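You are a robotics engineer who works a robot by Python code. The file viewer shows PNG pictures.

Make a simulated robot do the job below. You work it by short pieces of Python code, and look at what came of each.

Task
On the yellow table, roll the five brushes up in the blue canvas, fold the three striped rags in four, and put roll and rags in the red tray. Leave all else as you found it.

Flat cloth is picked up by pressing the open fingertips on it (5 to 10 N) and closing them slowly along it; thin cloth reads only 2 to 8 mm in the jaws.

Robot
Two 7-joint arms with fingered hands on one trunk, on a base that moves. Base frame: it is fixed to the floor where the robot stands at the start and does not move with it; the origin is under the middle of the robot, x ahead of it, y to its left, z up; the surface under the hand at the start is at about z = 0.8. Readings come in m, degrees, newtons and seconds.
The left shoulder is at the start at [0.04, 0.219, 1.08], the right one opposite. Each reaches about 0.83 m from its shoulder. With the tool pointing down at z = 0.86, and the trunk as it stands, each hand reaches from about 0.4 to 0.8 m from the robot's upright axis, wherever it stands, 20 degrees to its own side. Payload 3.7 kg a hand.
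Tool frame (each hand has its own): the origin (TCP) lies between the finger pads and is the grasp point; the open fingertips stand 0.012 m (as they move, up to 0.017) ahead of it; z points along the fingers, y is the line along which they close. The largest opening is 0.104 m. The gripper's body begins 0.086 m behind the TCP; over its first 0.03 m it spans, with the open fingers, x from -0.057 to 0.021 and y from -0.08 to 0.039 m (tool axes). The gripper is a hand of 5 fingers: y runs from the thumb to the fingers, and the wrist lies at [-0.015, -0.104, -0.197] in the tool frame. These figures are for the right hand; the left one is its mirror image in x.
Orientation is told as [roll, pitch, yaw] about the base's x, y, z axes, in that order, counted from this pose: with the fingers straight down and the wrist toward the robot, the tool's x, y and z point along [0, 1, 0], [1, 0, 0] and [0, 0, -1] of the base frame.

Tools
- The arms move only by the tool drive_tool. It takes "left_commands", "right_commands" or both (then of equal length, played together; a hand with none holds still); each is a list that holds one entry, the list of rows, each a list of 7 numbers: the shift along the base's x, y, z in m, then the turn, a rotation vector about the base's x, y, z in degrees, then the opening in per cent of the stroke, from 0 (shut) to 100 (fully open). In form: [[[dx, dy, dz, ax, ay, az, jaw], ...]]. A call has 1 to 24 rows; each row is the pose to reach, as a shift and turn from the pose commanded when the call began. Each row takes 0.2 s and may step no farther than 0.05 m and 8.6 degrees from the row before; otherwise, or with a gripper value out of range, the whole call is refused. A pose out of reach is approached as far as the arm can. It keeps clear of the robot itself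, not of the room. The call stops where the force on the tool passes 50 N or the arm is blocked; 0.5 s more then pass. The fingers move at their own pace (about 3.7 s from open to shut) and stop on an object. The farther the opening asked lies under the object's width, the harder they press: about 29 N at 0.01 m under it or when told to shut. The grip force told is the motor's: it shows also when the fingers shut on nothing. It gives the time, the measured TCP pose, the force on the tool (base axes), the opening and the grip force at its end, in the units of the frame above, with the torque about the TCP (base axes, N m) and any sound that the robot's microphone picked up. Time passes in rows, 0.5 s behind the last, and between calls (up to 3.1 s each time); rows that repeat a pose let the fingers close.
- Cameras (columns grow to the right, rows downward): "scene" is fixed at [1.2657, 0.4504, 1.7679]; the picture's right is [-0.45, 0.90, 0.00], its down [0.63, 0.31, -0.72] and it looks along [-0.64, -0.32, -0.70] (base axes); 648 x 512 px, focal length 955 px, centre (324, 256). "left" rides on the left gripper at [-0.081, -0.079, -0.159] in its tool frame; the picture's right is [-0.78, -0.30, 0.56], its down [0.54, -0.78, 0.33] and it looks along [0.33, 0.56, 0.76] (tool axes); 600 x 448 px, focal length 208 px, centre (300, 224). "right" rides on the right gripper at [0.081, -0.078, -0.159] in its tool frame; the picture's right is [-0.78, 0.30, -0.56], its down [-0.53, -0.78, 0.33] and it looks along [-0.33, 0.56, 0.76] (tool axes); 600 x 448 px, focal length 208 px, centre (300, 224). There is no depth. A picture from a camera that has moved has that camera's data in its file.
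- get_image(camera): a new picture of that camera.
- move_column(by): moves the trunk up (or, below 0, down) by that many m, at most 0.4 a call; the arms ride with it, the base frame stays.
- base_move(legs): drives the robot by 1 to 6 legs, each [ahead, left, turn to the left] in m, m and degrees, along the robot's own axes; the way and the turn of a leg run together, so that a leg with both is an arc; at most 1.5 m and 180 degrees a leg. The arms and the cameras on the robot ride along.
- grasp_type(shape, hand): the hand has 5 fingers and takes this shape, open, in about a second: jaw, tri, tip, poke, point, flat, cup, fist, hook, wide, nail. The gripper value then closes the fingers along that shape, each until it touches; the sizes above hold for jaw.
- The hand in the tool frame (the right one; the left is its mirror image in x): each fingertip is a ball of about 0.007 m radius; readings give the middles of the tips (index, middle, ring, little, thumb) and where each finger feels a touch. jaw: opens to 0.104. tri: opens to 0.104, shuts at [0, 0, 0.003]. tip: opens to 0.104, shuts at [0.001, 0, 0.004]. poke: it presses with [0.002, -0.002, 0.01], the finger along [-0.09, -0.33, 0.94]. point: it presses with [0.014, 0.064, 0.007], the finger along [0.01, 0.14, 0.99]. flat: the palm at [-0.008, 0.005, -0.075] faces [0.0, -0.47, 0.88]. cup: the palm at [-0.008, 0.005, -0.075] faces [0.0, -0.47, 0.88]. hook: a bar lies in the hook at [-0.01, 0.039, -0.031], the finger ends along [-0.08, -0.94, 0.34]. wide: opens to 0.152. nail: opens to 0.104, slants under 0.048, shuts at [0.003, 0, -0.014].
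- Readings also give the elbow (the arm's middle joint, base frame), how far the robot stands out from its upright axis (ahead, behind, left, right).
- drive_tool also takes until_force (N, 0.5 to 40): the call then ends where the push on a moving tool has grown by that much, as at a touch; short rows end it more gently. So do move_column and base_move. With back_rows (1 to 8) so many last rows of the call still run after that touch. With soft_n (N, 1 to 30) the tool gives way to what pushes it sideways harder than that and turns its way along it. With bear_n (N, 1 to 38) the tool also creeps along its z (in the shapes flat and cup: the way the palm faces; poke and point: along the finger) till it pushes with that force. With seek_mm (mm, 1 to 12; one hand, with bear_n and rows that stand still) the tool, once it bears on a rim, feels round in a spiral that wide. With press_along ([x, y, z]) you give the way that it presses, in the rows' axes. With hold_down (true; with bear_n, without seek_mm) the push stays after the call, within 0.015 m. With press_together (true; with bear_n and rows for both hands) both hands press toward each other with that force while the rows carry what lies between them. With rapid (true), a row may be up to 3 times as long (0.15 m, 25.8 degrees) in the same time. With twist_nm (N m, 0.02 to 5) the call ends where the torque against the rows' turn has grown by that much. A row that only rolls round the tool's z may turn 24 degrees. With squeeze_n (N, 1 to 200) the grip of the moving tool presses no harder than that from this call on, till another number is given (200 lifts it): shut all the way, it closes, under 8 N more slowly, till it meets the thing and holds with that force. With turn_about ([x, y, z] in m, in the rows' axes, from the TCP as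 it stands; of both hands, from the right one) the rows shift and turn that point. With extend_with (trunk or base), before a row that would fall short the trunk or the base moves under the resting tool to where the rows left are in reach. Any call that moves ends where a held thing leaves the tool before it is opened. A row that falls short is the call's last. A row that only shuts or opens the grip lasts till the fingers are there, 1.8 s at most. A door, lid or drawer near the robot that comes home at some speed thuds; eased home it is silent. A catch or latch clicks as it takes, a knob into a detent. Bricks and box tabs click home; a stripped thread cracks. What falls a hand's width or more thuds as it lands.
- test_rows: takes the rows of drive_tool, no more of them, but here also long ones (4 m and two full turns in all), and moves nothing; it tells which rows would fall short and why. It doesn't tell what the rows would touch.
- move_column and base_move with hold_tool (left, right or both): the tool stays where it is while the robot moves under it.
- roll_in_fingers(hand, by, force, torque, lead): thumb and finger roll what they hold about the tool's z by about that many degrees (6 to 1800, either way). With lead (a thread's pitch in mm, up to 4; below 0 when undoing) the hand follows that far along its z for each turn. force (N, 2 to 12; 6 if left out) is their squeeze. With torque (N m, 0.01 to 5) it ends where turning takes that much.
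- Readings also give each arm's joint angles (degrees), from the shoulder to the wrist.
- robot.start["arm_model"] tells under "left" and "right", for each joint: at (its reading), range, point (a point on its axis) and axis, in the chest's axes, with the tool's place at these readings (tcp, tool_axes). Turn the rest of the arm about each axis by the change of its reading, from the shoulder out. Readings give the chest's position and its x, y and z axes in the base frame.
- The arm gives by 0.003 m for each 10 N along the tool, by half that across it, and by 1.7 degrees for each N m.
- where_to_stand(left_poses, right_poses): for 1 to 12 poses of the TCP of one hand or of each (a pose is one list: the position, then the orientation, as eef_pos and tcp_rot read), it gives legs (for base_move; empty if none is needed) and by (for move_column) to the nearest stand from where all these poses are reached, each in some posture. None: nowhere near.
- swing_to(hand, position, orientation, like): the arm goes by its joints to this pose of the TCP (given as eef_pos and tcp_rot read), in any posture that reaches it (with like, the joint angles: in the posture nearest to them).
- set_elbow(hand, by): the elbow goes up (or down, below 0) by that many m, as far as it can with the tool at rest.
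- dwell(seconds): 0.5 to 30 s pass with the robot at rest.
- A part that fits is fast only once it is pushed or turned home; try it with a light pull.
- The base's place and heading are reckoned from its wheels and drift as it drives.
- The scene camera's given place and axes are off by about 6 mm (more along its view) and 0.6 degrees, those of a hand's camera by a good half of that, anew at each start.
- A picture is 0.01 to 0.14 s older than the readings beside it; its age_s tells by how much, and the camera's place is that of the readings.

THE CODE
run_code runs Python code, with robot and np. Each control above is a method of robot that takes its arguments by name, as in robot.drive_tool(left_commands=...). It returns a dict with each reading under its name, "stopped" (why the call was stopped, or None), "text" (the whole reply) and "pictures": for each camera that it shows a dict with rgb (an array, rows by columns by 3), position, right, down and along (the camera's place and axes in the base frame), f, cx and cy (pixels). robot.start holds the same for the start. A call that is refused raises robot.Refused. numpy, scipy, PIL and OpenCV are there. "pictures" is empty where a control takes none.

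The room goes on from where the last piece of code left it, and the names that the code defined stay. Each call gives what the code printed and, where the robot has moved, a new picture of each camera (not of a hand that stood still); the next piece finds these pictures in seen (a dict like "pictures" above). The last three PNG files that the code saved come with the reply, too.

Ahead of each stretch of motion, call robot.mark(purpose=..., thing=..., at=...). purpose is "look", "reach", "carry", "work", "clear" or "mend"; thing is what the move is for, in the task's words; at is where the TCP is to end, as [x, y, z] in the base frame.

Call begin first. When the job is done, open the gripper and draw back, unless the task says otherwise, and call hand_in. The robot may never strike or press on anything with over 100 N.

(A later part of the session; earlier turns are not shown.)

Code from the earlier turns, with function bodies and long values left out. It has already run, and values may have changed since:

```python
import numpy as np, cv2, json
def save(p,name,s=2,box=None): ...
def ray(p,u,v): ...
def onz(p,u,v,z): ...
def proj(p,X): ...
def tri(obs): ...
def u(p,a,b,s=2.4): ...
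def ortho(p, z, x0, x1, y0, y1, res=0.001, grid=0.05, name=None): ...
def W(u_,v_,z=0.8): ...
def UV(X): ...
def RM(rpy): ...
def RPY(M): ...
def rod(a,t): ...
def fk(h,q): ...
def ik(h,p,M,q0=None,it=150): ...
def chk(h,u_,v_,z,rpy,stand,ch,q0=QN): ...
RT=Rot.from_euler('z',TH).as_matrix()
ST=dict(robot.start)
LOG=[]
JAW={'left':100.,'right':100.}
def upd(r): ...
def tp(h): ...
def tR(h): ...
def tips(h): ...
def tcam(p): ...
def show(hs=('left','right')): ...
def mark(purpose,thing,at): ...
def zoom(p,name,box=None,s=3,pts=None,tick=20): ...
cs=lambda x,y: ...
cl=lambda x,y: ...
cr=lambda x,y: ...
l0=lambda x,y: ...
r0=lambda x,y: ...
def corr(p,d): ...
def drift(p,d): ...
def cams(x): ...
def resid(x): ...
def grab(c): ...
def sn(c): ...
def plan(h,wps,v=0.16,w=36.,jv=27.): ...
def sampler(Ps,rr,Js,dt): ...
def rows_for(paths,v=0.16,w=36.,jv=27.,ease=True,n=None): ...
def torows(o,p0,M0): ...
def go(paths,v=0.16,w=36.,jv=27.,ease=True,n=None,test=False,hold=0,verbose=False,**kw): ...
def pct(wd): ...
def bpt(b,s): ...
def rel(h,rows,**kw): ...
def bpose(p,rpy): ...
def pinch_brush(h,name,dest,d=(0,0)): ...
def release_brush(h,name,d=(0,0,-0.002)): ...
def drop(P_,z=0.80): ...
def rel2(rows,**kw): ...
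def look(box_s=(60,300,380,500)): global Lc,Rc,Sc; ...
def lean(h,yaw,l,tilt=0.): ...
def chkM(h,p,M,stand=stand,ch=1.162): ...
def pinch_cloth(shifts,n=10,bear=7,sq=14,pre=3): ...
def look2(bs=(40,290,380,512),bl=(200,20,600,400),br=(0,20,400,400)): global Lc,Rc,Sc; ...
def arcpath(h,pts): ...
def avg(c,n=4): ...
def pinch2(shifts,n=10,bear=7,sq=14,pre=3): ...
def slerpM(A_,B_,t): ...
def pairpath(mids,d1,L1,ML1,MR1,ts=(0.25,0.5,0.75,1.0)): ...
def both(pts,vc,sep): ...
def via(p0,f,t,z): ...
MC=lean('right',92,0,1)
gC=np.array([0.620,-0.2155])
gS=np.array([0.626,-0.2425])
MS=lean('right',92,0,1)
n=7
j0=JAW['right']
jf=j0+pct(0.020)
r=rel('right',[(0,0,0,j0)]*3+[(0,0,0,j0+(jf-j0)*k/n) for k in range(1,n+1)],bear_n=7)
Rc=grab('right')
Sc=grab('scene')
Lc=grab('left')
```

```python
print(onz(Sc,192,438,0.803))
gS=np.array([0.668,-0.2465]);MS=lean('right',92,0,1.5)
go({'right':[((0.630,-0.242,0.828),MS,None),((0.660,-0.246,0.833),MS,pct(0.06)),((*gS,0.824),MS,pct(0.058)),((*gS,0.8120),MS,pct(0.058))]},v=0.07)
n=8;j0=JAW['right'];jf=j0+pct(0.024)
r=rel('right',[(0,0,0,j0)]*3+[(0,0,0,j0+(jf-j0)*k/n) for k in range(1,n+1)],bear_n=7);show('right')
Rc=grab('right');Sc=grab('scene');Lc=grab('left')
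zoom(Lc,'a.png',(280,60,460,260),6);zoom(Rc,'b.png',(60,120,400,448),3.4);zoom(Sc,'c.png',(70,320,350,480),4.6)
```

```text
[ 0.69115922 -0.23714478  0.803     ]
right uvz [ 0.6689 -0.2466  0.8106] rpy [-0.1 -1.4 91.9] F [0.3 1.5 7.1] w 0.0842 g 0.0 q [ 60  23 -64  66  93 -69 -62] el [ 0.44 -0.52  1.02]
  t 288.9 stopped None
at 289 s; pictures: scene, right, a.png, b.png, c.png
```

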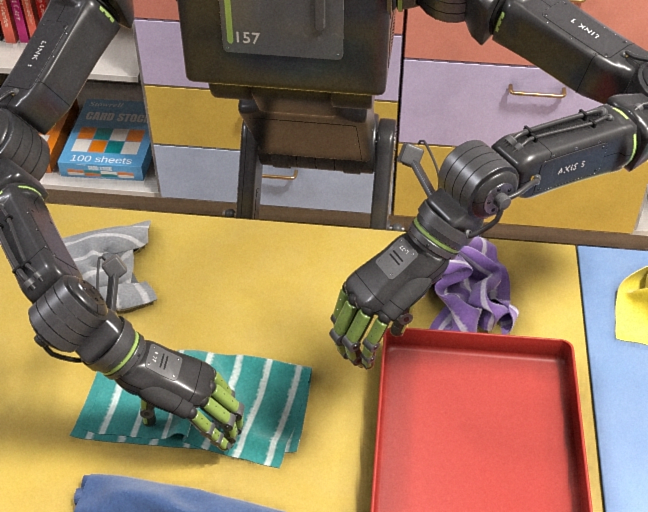

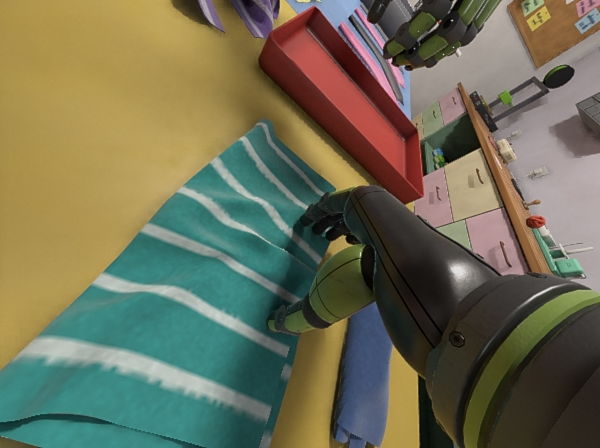

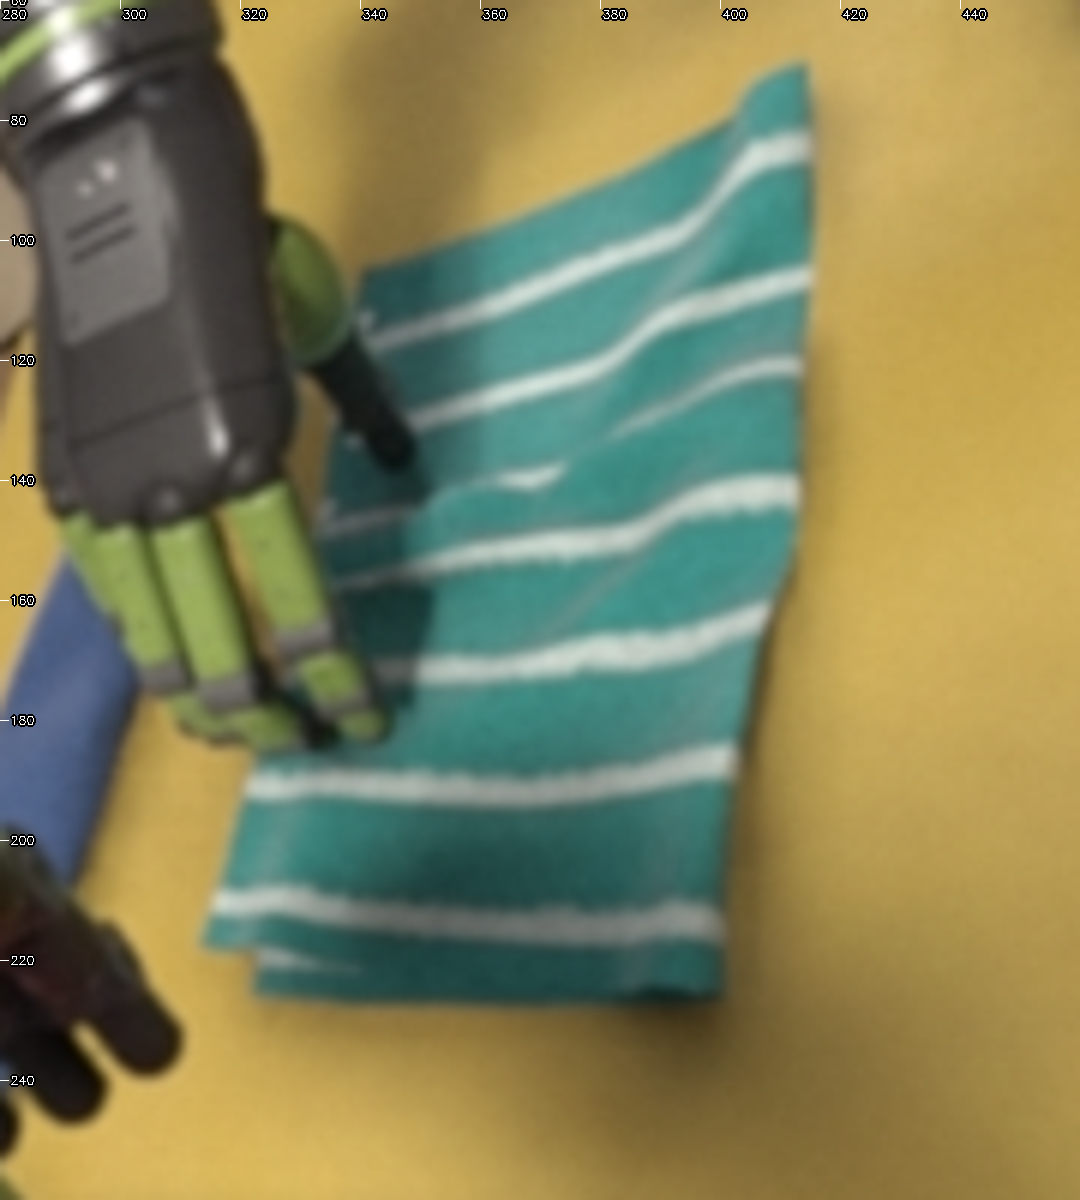

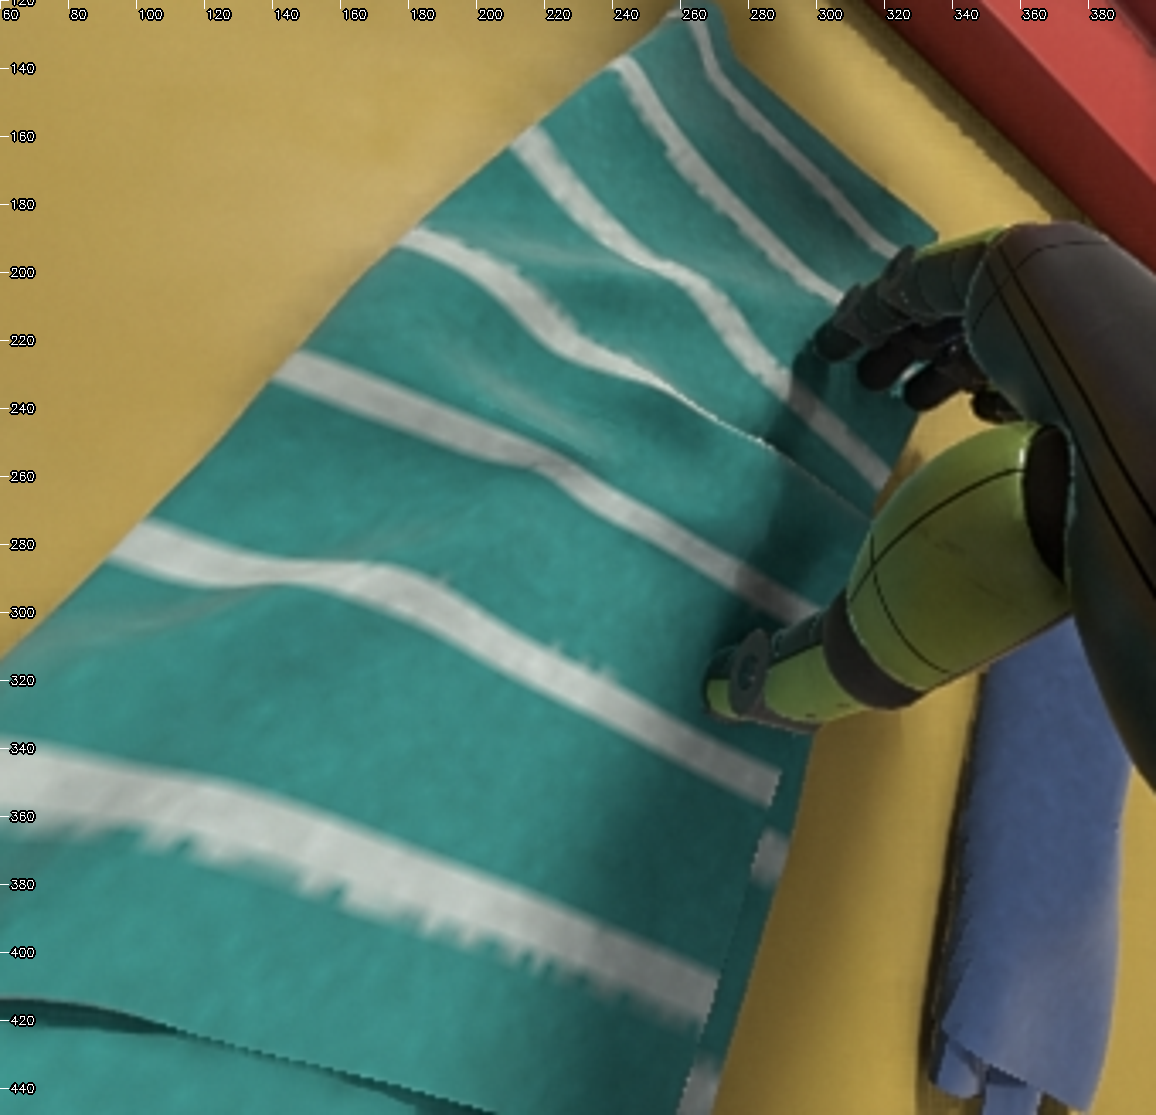

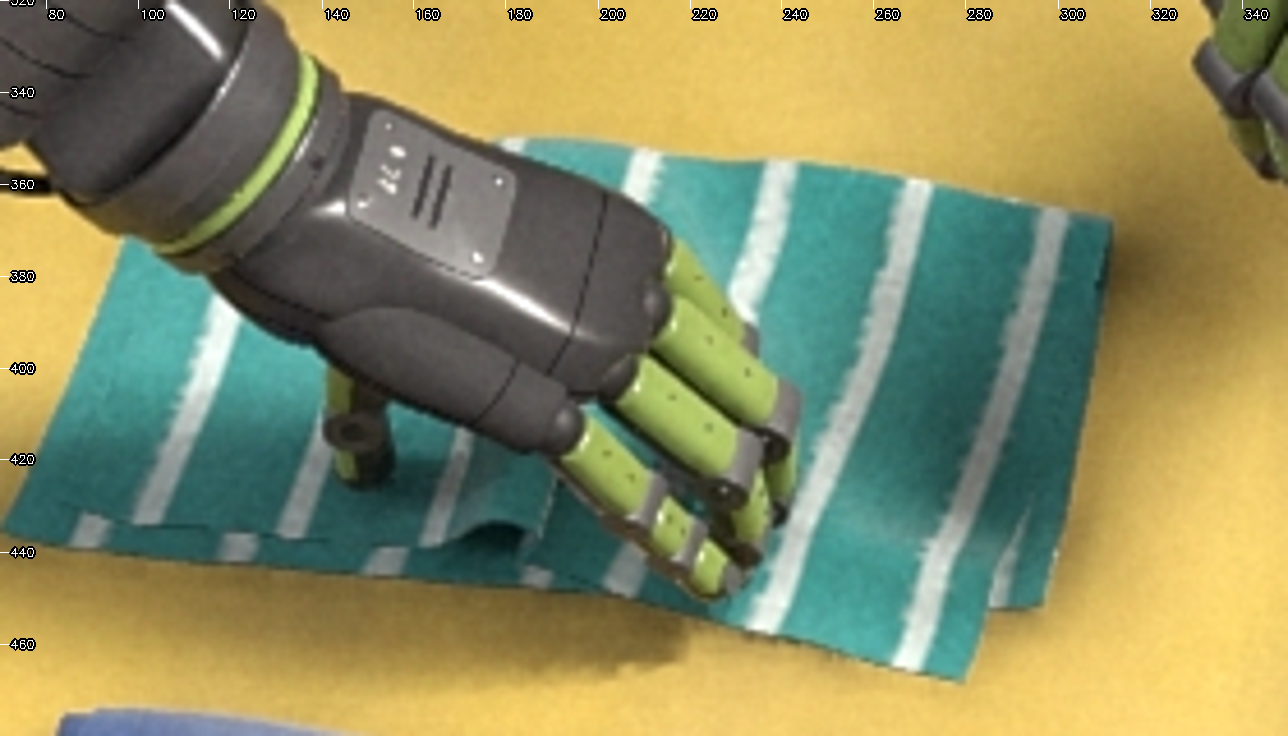

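```python
print([k for k in ST if 'torque' in k or 'touch' in k])
def cop(h):
    F=RT.T@np.array(ST[h+'_contact_force']);T_=RT.T@np.array(ST[[k for k in ST if k.startswith(h) and 'torque' in k][0]]);M=tR(h)
    f=M.T@F;t=M.T@T_;zc=0.0105
    # t = r x f, r=(x,y,zc)
    y=(t[0]+zc*f[1])/f[2];x=(zc*f[0]-t[1])/f[2]
    return np.round([x,y],4),f.round(2),t.round(3)
print(cop('right'));print((tips('right')).round(4));print(ST['right_fingertips'])
import re
for t in LOG[-12:]:
    m={k:re.search(k+r'[^\n]*',t) for k in ['right_contact_force','right[_ a-z]*torque','right_width','right_tcp_rot']}
    print([v.group(0) for v in m.values() if v])
```

```text
['left_ft_torque', 'right_ft_torque', 'left_touch', 'right_touch']
(array([-0.0023, -0.0537]), array([-0.37,  1.64, -7.06]), array([ 0.362, -0.02 , -0.011]))
[[ 0.6619 -0.198   0.8074]
 [ 0.6788 -0.1983  0.8085]
 [ 0.6954 -0.1971  0.8121]
 [ 0.7103 -0.1966  0.8268]
 [ 0.6709 -0.2978  0.8069]]
[[0.0054, 0.0487, 0.0044], [-0.0115, 0.0479, 0.0033], [-0.0282, 0.0486, -0.0003], [-0.0431, 0.049, -0.0149], [-0.0003, -0.0513, 0.0024]]
['right_contact_force: [-0.1, 0.3, 0.2]', 'right_ft_torque: [-0.02, -0.01, 0.0]', 'right_width: 0.0043', 'right_tcp_rot: [1.3, 11.8, 25.4]']
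['right_contact_force: [-0.2, 0.1, -0.2]', 'right_ft_torque: [0.0, -0.03, -0.01]', 'right_width: 0.0491', 'right_tcp_rot: [1.3, 11.8, 25.4]']
['right_contact_force: [-0.1, 0.1, 0.1]', 'right_ft_torque: [-0.01, -0.02, 0.0]', 'right_width: 0.0527', 'right_tcp_rot: [0.3, -0.8, 111.0]']
['right_contact_force: [0.2, -0.2, 0.2]', 'right_ft_torque: [0.03, 0.01, 0.0]', 'right_width: 0.0527', 'right_tcp_rot: [0.0, -1.2, 111.6]']
['right_contact_force: [-0.3, 0.3, 8.9]', 'right_ft_torque: [0.05, 0.05, 0.0]', 'right_width: 0.01', 'right_tcp_rot: [-0.3, -1.5, 111.4]']
['right_contact_force: [0.0, 0.2, 0.0]', 'right_ft_torque: [-0.01, 0.0, 0.0]', 'right_width: 0.0095', 'right_tcp_rot: [-0.1, -1.1, 111.5]']
['right_contact_force: [0.0, 0.2, 1.0]', 'right_ft_torque: [0.0, 0.0, 0.0]', 'right_width: 0.0095', 'right_tcp_rot: [-0.1, -1.1, 111.5]']
['right_contact_force: [-0.5, 1.3, 4.3]', 'right_ft_torque: [-0.13, -0.02, 0.0]', 'right_width: 0.0478', 'right_tcp_rot: [-0.2, -0.9, 111.5]']
['right_contact_force: [0.0, -0.3, 3.0]', 'right_ft_torque: [-0.09, -0.05, -0.01]', 'right_width: 0.0467', 'right_tcp_rot: [0.0, -0.9, 111.1]']
['right_contact_force: [-0.7, 1.9, 6.3]', 'right_ft_torque: [-0.27, -0.12, 0.0]', 'right_width: 0.0697', 'right_tcp_rot: [-0.1, -0.8, 111.1]']
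['right_contact_force: [-0.8, 0.4, 5.4]', 'right_ft_torque: [-0.21, -0.09, -0.03]', 'right_width: 0.0578', 'right_tcp_rot: [0.1, -1.8, 111.1]']
['right_contact_force: [-0.2, 1.5, 7.1]', 'right_ft_torque: [-0.33, -0.15, 0.01]', 'right_width: 0.0842', 'right_tcp_rot: [-0.1, -1.4, 111.2]']
at 289 s; pictures: none, as the robot has not moved
```

```python
def tiltrows(h,deg,n=3,hold=2):
    "deg>0: fingers down"
    M=tR(h);ax=np.cross(M[:,1],[0,0,-1.]);ax/=np.linalg.norm(ax);rv=RT@ax*deg
    return [[0,0,0,*(float(a) for a in rv*min(1,(k+1)/n)),JAW[h]] for k in range(n+hold)]
for it in range(3):
    r=upd(robot.drive_tool(right_commands=[tiltrows('right',1.5 if it==0 else 0.8,2,2)],bear_n=7));c=cop('right');print(c,RPY(tR('right')).round(2),tips('right')[[0,1,4],2].round(4))
    if c[0][1]>-0.022: break
```

```text
(array([-0.0042, -0.0284]), array([-0.07, -0.03, -5.6 ]), array([ 0.159, -0.024,  0.041])) [ 0.2 -0.1 91.8] [0.8076 0.8066 0.8071]
(array([-0.0058,  0.004 ]), array([-0.34, -0.04, -6.7 ]), array([-0.026, -0.042, -0.01 ])) [-0.2  0.2 91.9] [0.8068 0.8061 0.8074]
at 291 s; pictures: scene, right
```

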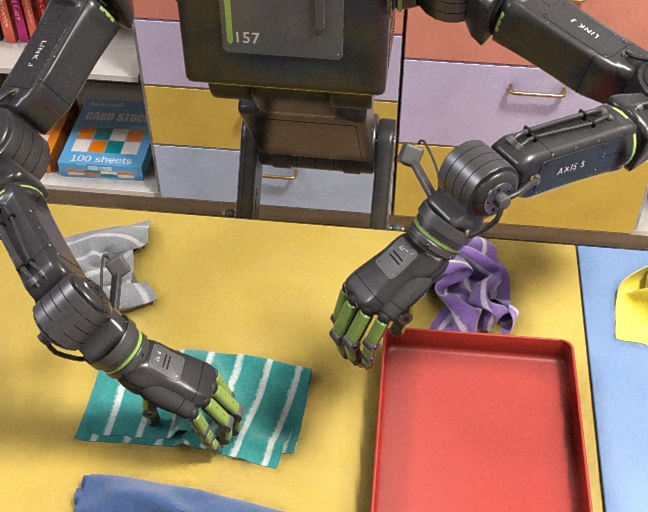

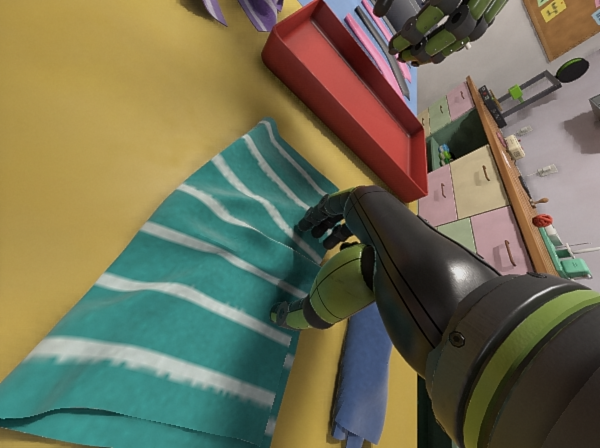

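```python
n=8;j0=JAW['right'];jf=100
r=rel('right',[(0,0,0,j0+(jf-j0)*k/n) for k in range(1,n+1)],bear_n=7);show('right');print(cop('right'))
Rc=grab('right');Sc=grab('scene');Lc=grab('left')
zoom(Lc,'a.png',(280,60,460,260),6);zoom(Rc,'b.png',(0,120,400,448),3);zoom(Sc,'c.png',(60,320,340,480),4.6)
```

```text
right uvz [ 0.6686 -0.2472  0.8089] rpy [-0.2 -0.2 91.7] F [ 0.3 -0.2  6.6] w 0.1013 g 0.1 q [ 60  23 -64  66  91 -69 -61] el [ 0.44 -0.52  1.02]
  t 294.8 stopped None
(array([-0.014 ,  0.0418]), array([-0.27, -0.18, -6.6 ]), array([-0.274, -0.095,  0.091]))
at 295 s; pictures: scene, right, a.png, b.png, c.png
```

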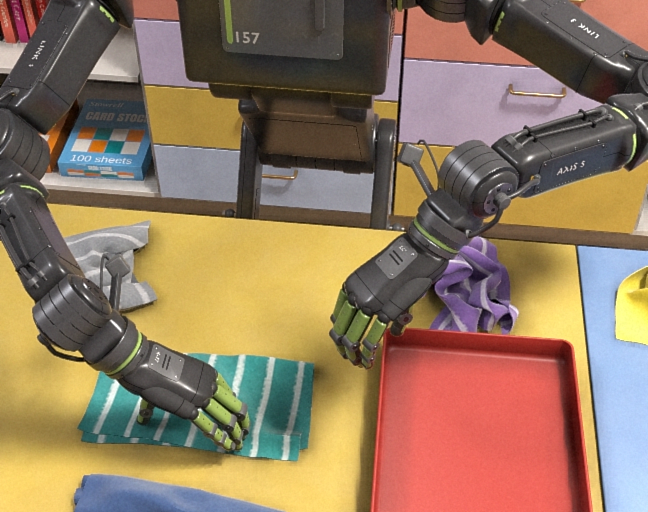

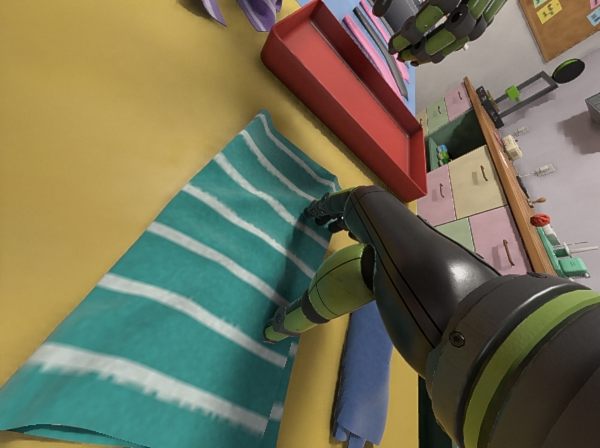

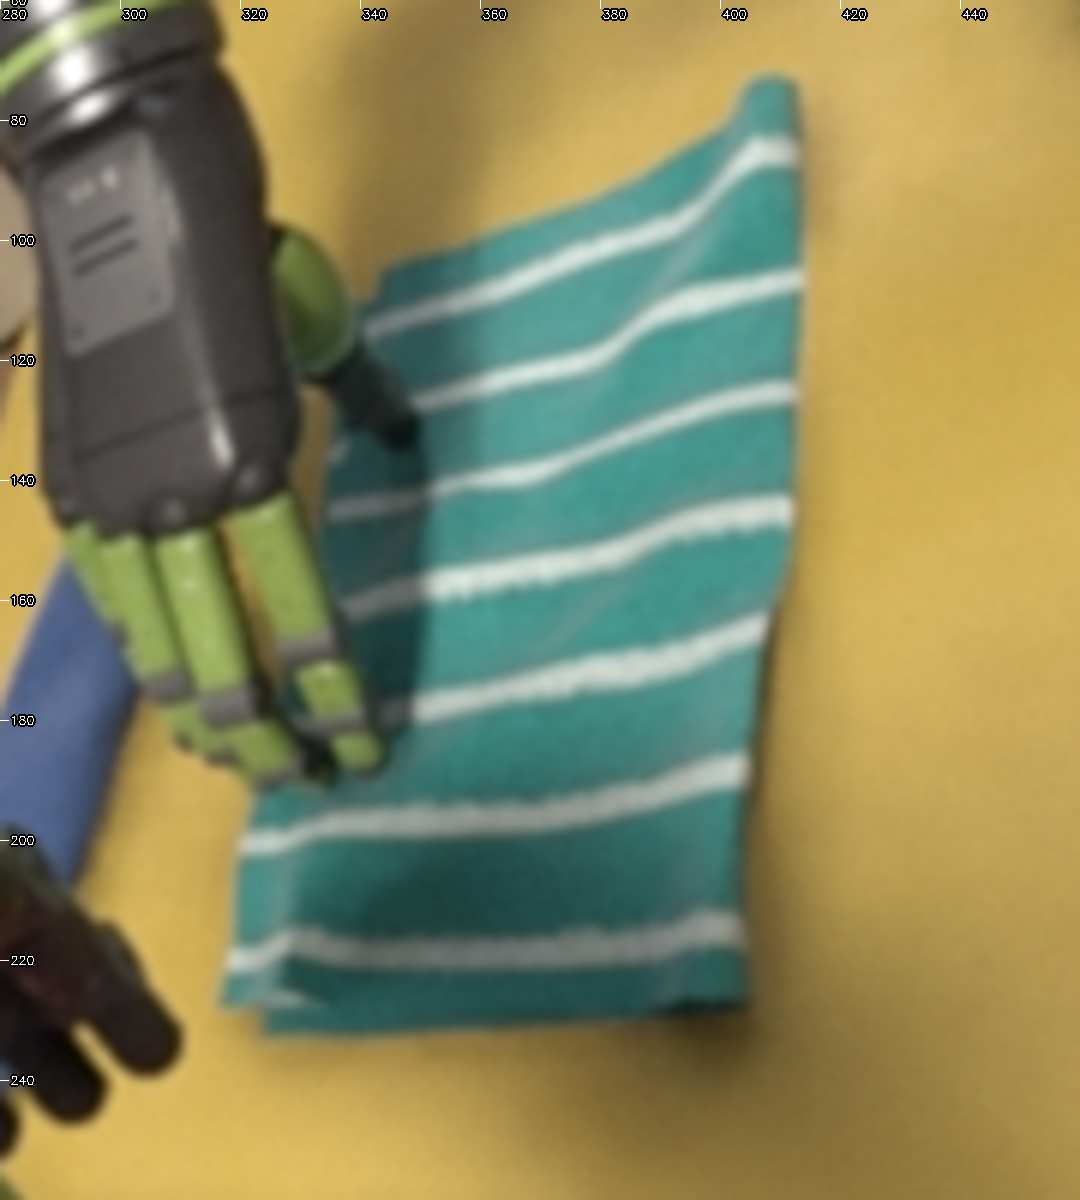

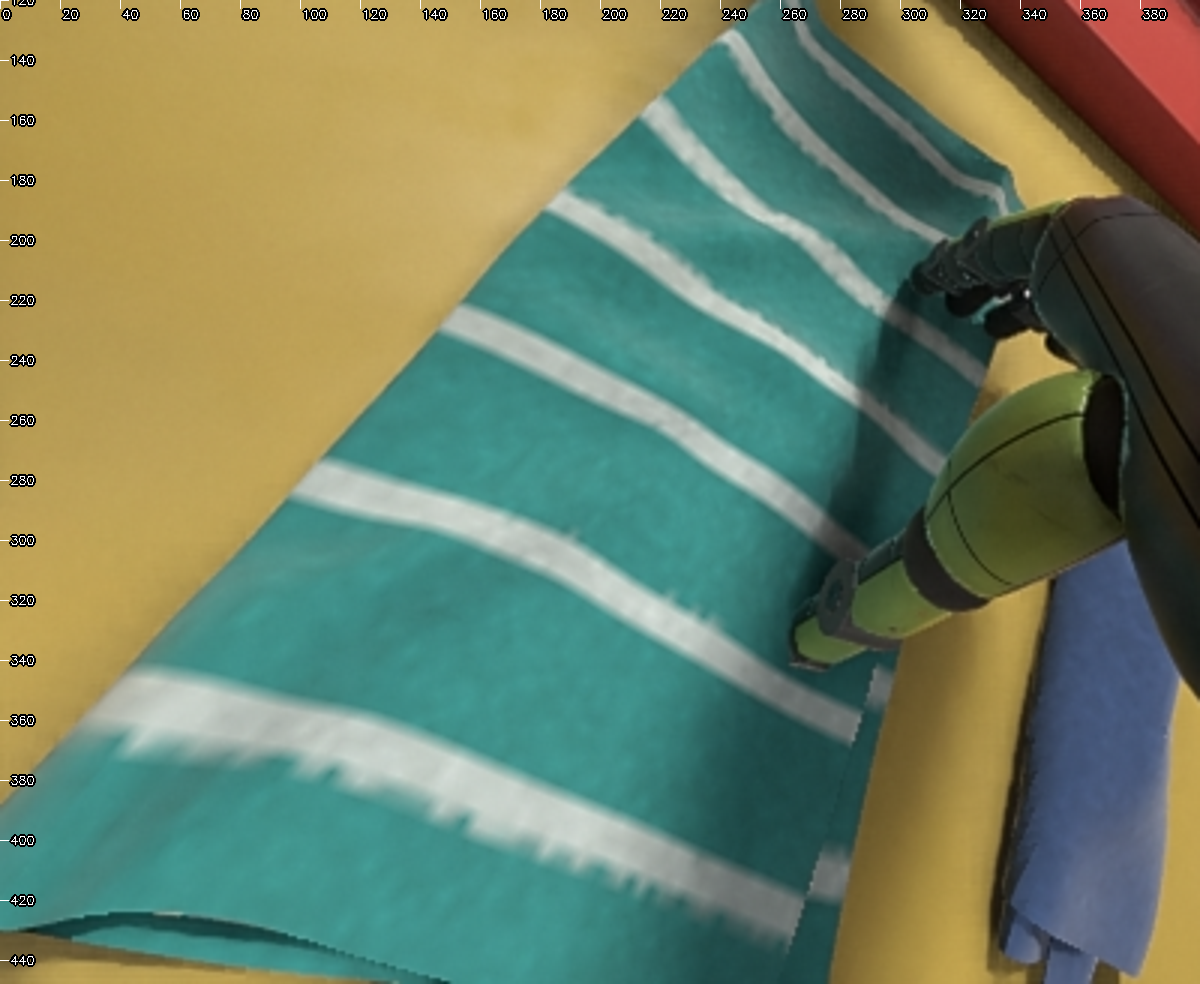

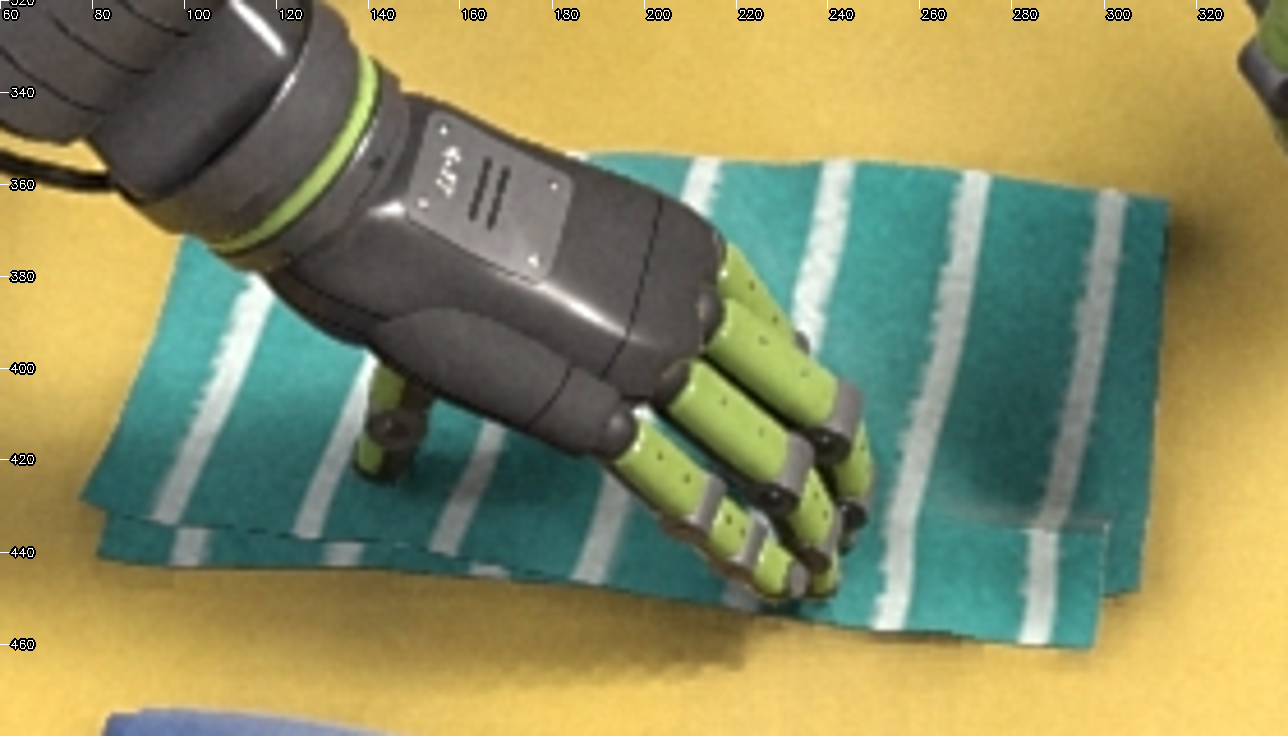

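```python
b0=onz(Sc,311.3,405,0.80);b1=onz(Sc,307.5,448.5,0.80);print(b0,b1,'left cam',onz(Lc,324,232.5,0.80),onz(Lc,360,231,0.80),onz(Lc,360,226.5,0.802))
gL=np.array([0.628,-0.1015-0.025]);ML=lean('left',-90,0,1.2)
pr_=tp('right')
pth={'right':[(pr_+[0,-0.002,0.03],None,pct(0.10)),((0.64,-0.38,0.89),lean('right',75,0),pct(0.065)),((0.60,-0.47,0.90),lean('right',60,0),pct(0.035))],
     'left':[((0.613,-0.035,0.925),lean('left',-60,2),None),((0.624,-0.10,0.875),lean('left',-84,0,1),pct(0.038)),((*gL,0.835),ML,pct(0.036))]}
r=go(pth,test=True)
if 'every row' in r['text']:
    mark('reach','teal striped rag',(*gL,0.81))
    go(pth);show()
Lc=avg('left',3);Rc=grab('right');Sc=avg('scene',2)
zoom(Lc,'a.png',(260,200,420,340),8,pts=np.r_[tips('left'),drop(tips('left'),0.80)],tick=10);zoom(Rc,'b.png',(0,60,380,448),3);zoom(Sc,'c.png',(60,320,340,480),4.6,pts=drop(tips('left'),0.80))
```

```text
[ 0.62170253 -0.10112011  0.8       ] [ 0.68634914 -0.09676606  0.8       ] left cam [ 0.68583889 -0.09772923  0.8       ] [ 0.62113871 -0.10125148  0.8       ] [ 0.62123988 -0.10790646  0.802     ]
14 rows: every row is in reach
left fingertips at the last pose, as now bent (base frame): [[0.638, 0.058, 0.831], [0.655, 0.063, 0.831], [0.671, 0.069, 0.835], [0.685, 0.072, 0.847], [0.624, 0.117, 0.831]]
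right fingertips at the last pose, as now bent (base frame): [[0.725, -0.189, 0.892], [0.742, -0.19, 0.891], [0.759, -0.193, 0.895], [0.773, -0.201, 0.913], [0.71, -0.305, 0.895]]
left uvz [ 0.628  -0.1259  0.8354] rpy [  0.1  -1.2 -90. ] F [-0.1  0.3  0.4] w 0.0356 g 0.1 q [ 63  33 -73  83  96 -62 -51] el [0.43 0.18 1.04]
right uvz [ 0.5983 -0.4714  0.8963] rpy [ 0.4  0.6 60.2] F [-0.1  0.1 -0.1] w 0.0348 g 0.0 q [ 51  66 -52 101  96 -63 -35] el [ 0.3  -0.69  1.08]
  t 298.7 stopped None
at 299 s; pictures: scene, right, left, a.png, b.png, c.png
```

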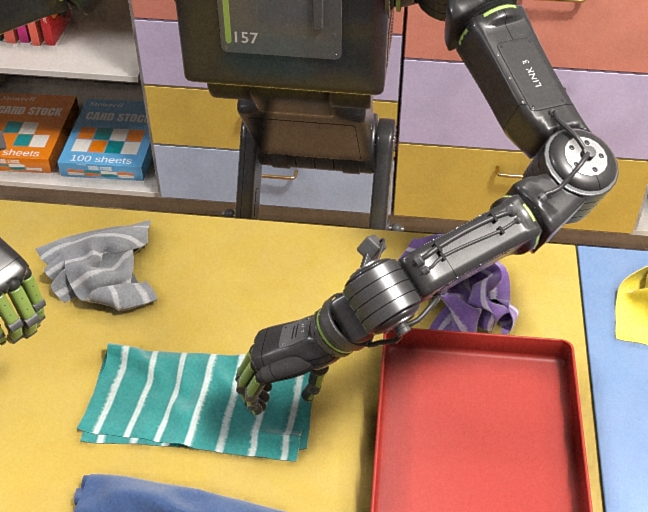

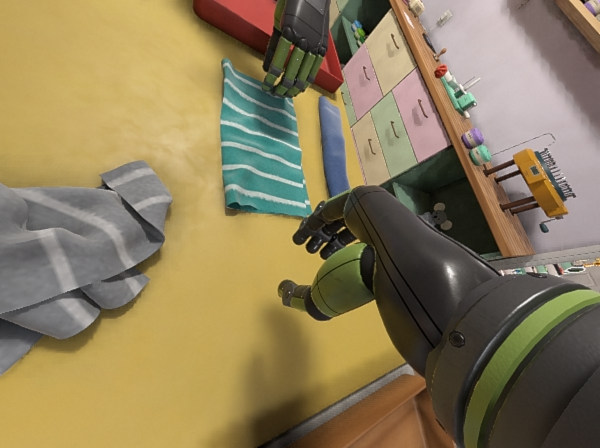

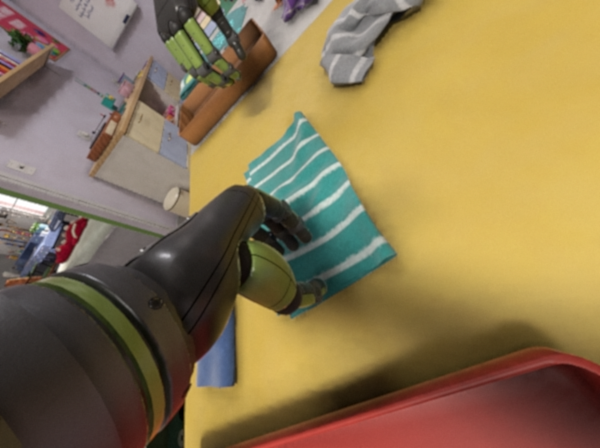

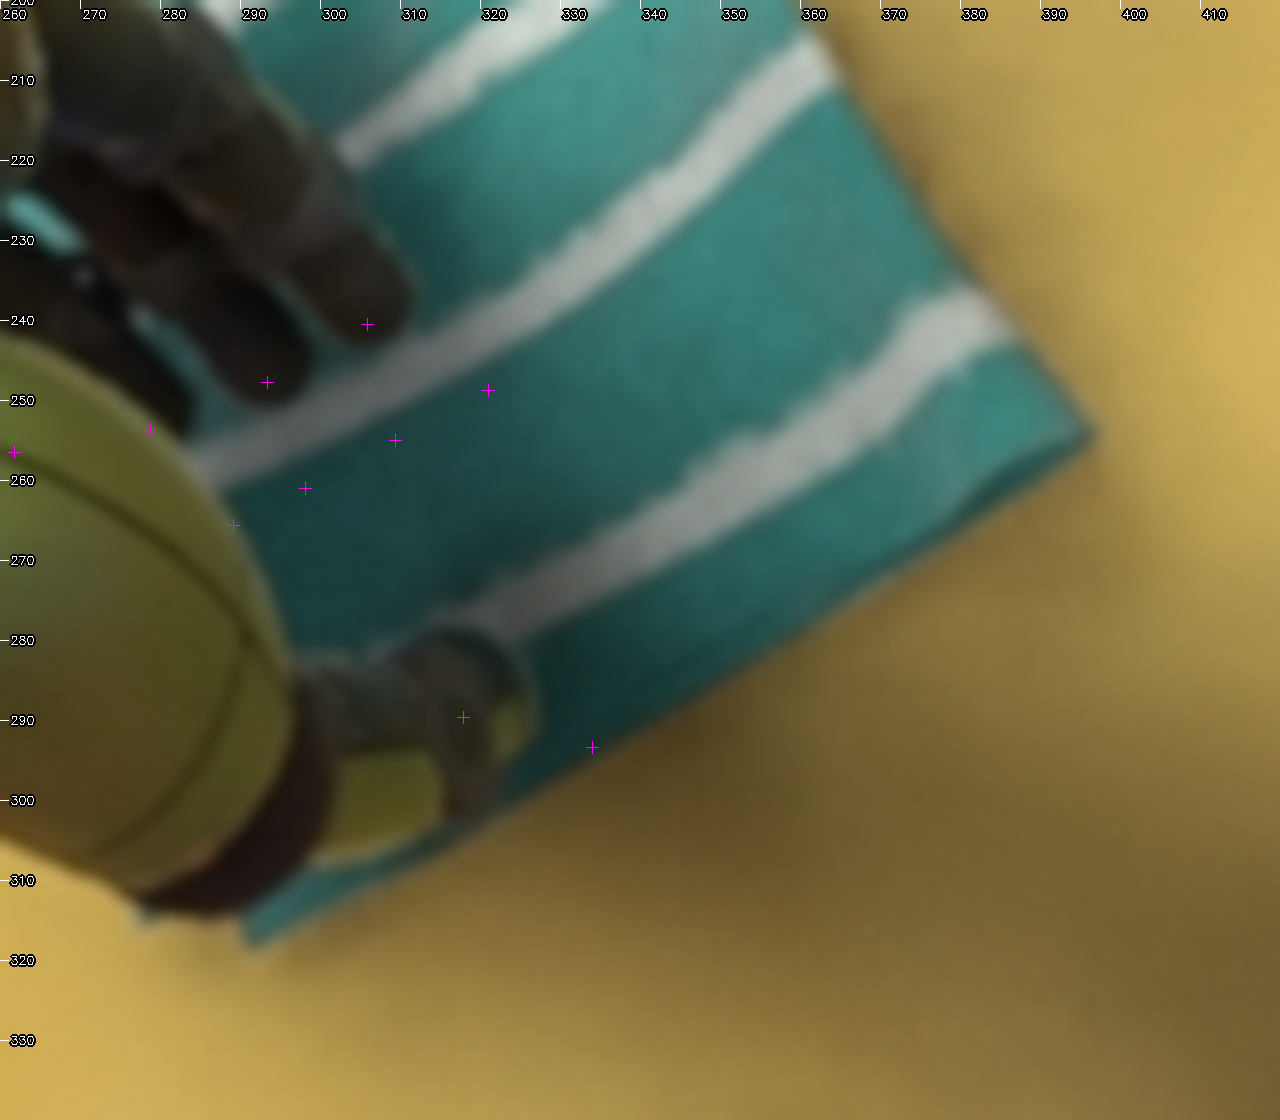

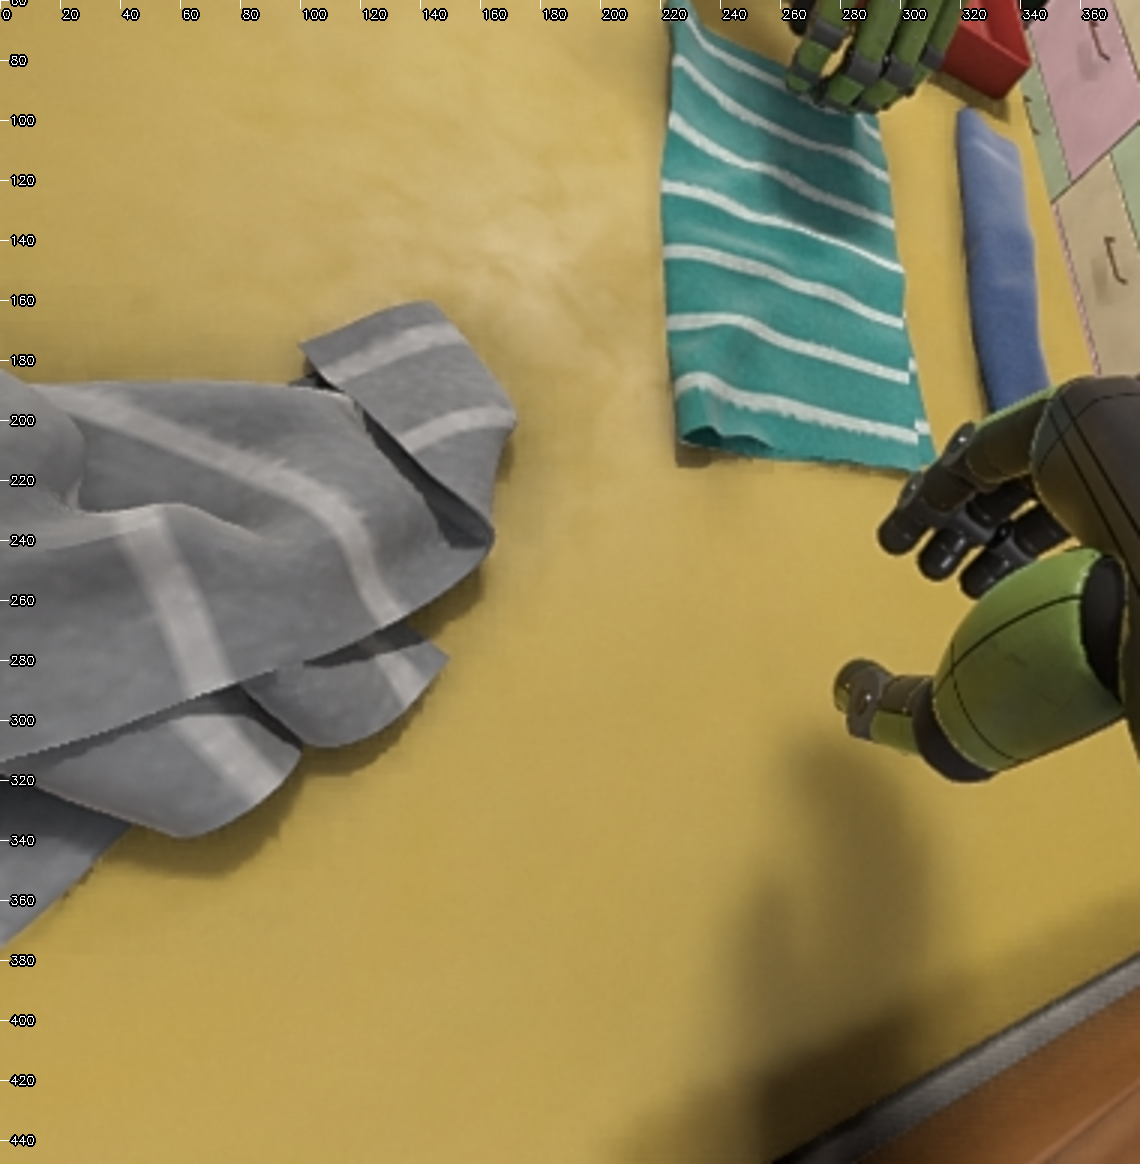

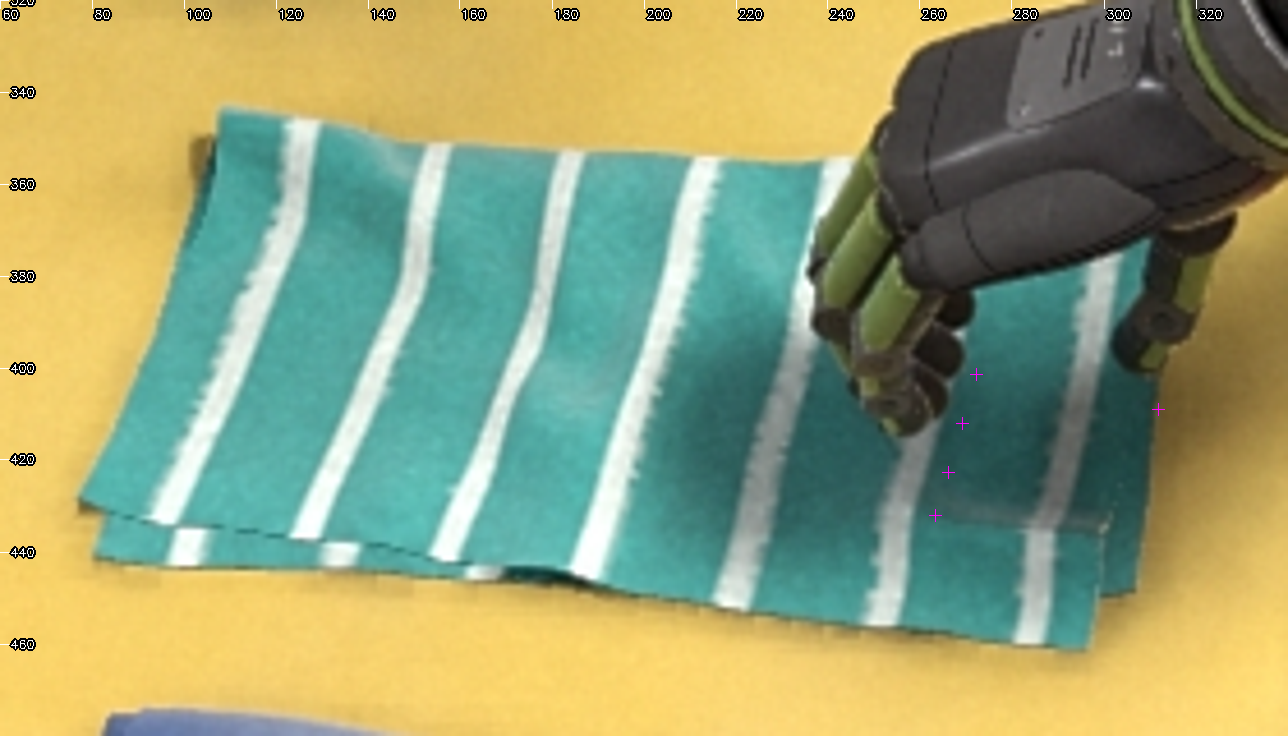

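```python
def level(h,bear=8,want=0.0,tol=0.010,maxit=3,step=1.0):
    for it in range(maxit):
        c=cop(h);y=c[0][1]-want;print('cop',h,c[0],c[1],RPY(tR(h)).round(1))
        if abs(y)<tol: return True
        half=ST[h+'_width']/2+0.0075
        deg=-np.clip(y/half,-1,1)*step
        upd(robot.drive_tool(**{h+'_commands':[tiltrows(h,float(deg),1,2)]},bear_n=bear))
    print('cop',h,cop(h)[0],RPY(tR(h)).round(1));return False
gL=np.array([0.628,-0.1258])
go({'left':[((*gL,0.8112),ML,None)]},v=0.05)
j=JAW['left'];rel('left',[(0,0,0,j)]*4,bear_n=9);show('left')
level('left',bear=9,tol=0.012,step=1.2)
Lc=avg('left',2);zoom(Lc,'a.png',(260,200,420,340),8,tick=10)
```

```text
left uvz [ 0.6277 -0.1269  0.8108] rpy [  0.2  -1.1 -89.9] F [-0.8  1.4  9.7] w 0.0365 g 0.0 q [ 62  32 -75  81  96 -60 -53] el [0.43 0.18 1.03]
  t 300.8 stopped None
cop left [ 0.0001 -0.0152] [-0.73 -1.25 -9.73] [  0.2  -1.1 -89.9]
cop left [-0.0006 -0.0175] [ -0.85  -0.67 -10.81] [  0.3  -0.4 -89.9]
cop left [-0.0052  0.024 ] [ 0.17 -0.72 -6.9 ] [  0.3   0.2 -90.1]
cop left [-0.0045  0.0145] [  0.1  -0.9 -90.2]
at 304 s; pictures: scene, left, a.png
```

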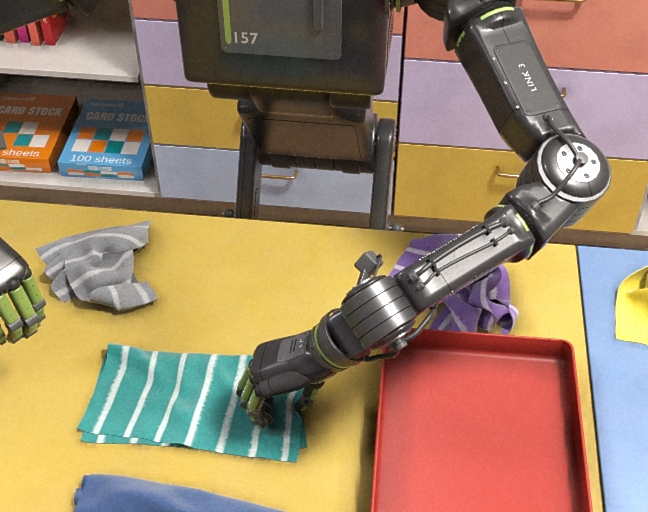

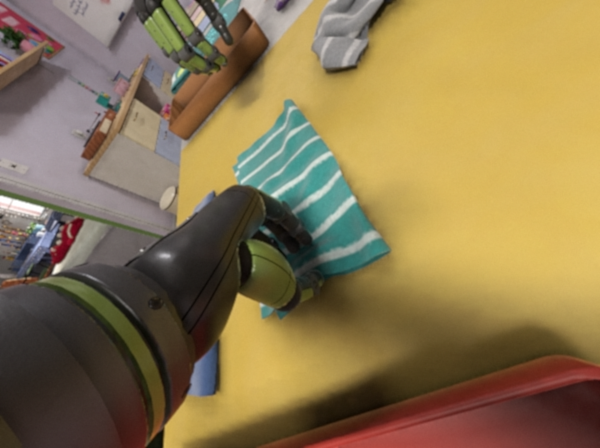

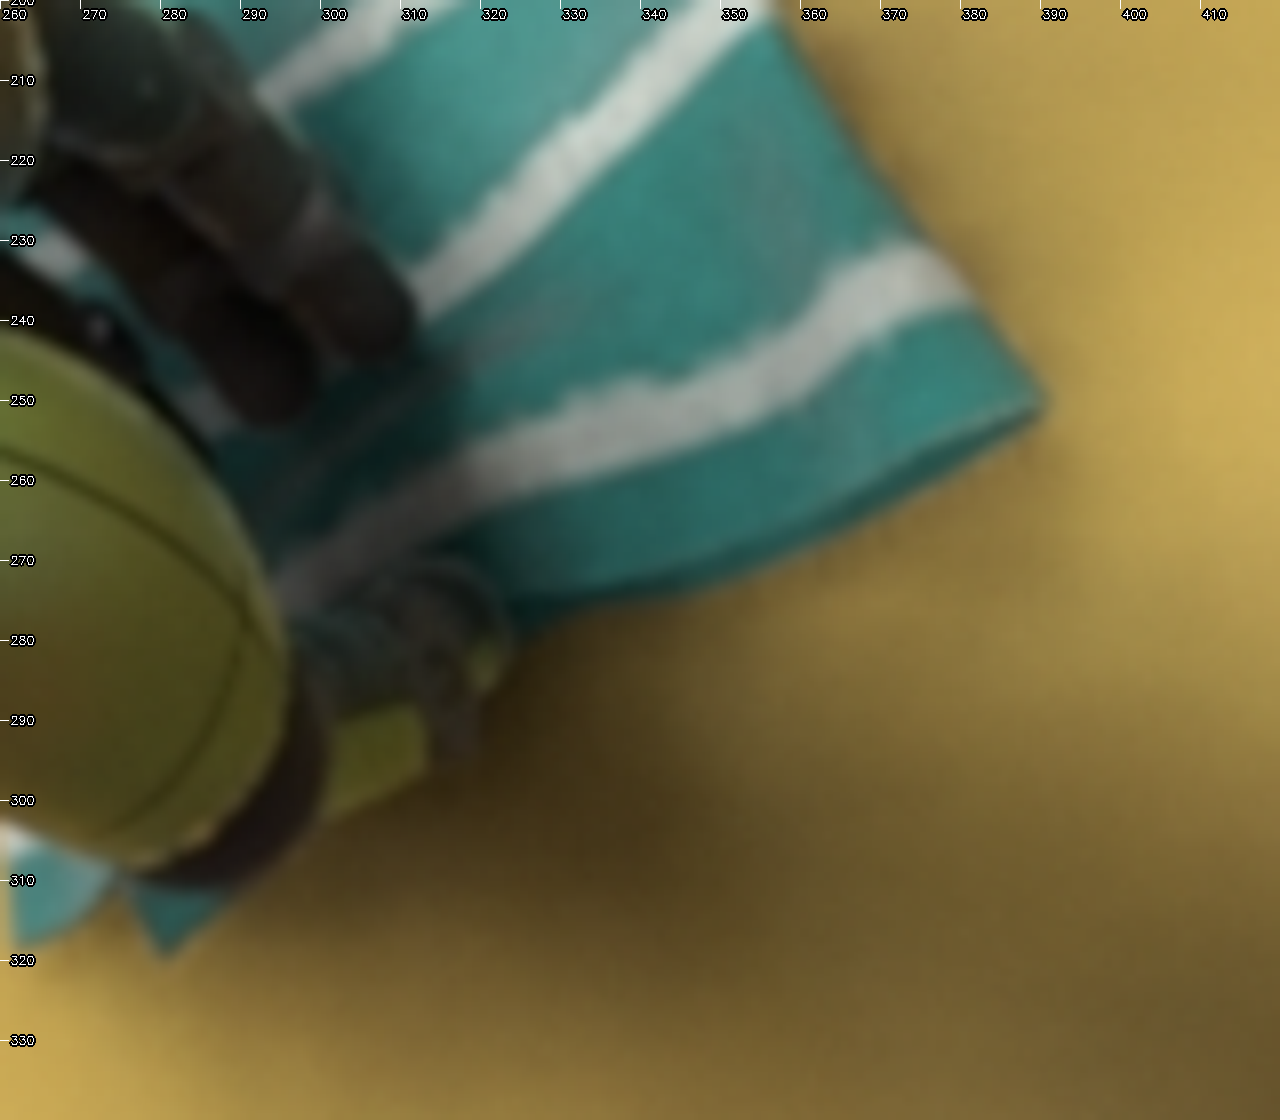

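```python
show('left');print(ST['left_fingertips'])
JAW['left']=pct(ST['left_width'])
r=pinch2({'left':(0,-0.010)},n=10,bear=8,sq=14,pre=0);print(cop('left'))
Lc=avg('left',2);zoom(Lc,'a.png',(240,190,420,340),7,tick=10)
if ST['left_width']>0.002:
    mark('work','teal striped rag',(0.63,-0.33,0.825))
    p0=tp('left');go({'left':[((p0[0],p0[1]-0.003,0.845),None,None)]},v=0.05);show('left')
Lc=grab('left');Sc=grab('scene')
zoom(Lc,'b.png',(240,150,440,340),6);zoom(Sc,'c.png',(160,330,340,480),7)
```

```text
left uvz [ 0.6282 -0.128   0.81  ] rpy [  0.1  -0.9 -90.2] F [ 0.  -1.8  6.7] w 0.0308 g 1.7 q [ 62  32 -74  80  96 -60 -53] el [0.43 0.18 1.03]
  t 303.7 stopped None
[[-0.0067, 0.022, 0.0038], [0.0102, 0.0214, 0.0027], [0.028, 0.0177, 0.0002], [0.0409, 0.02, -0.0122], [-0.0003, -0.0176, 0.0015]]
left uvz [ 0.6281 -0.1359  0.8098] rpy [  0.1  -0.5 -90. ] F [0.3 2.1 7.6] w 0.0111 g 13.5 q [ 62  30 -75  80  95 -60 -52] el [0.43 0.17 1.03]
  t 306.5 stopped None
left [[-0.0058, 0.0097, 0.0029], [0.0114, 0.0104, 0.0032], [-0.001, -0.0061, -0.0008]]
(array([-0.0041, -0.0026]), array([ 0.33, -2.05, -7.62]), array([ 0.042, -0.028,  0.02 ]))
left uvz [ 0.6281 -0.1394  0.8417] rpy [  0.   -0.5 -90.1] F [ 0.2  0.3 -0.1] w 0.0078 g 13.8 q [ 65  31 -74  83  96 -63 -48] el [0.43 0.18 1.05]
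  t 307.9 stopped None
at 308 s; pictures: scene, left, a.png, b.png, c.png
```

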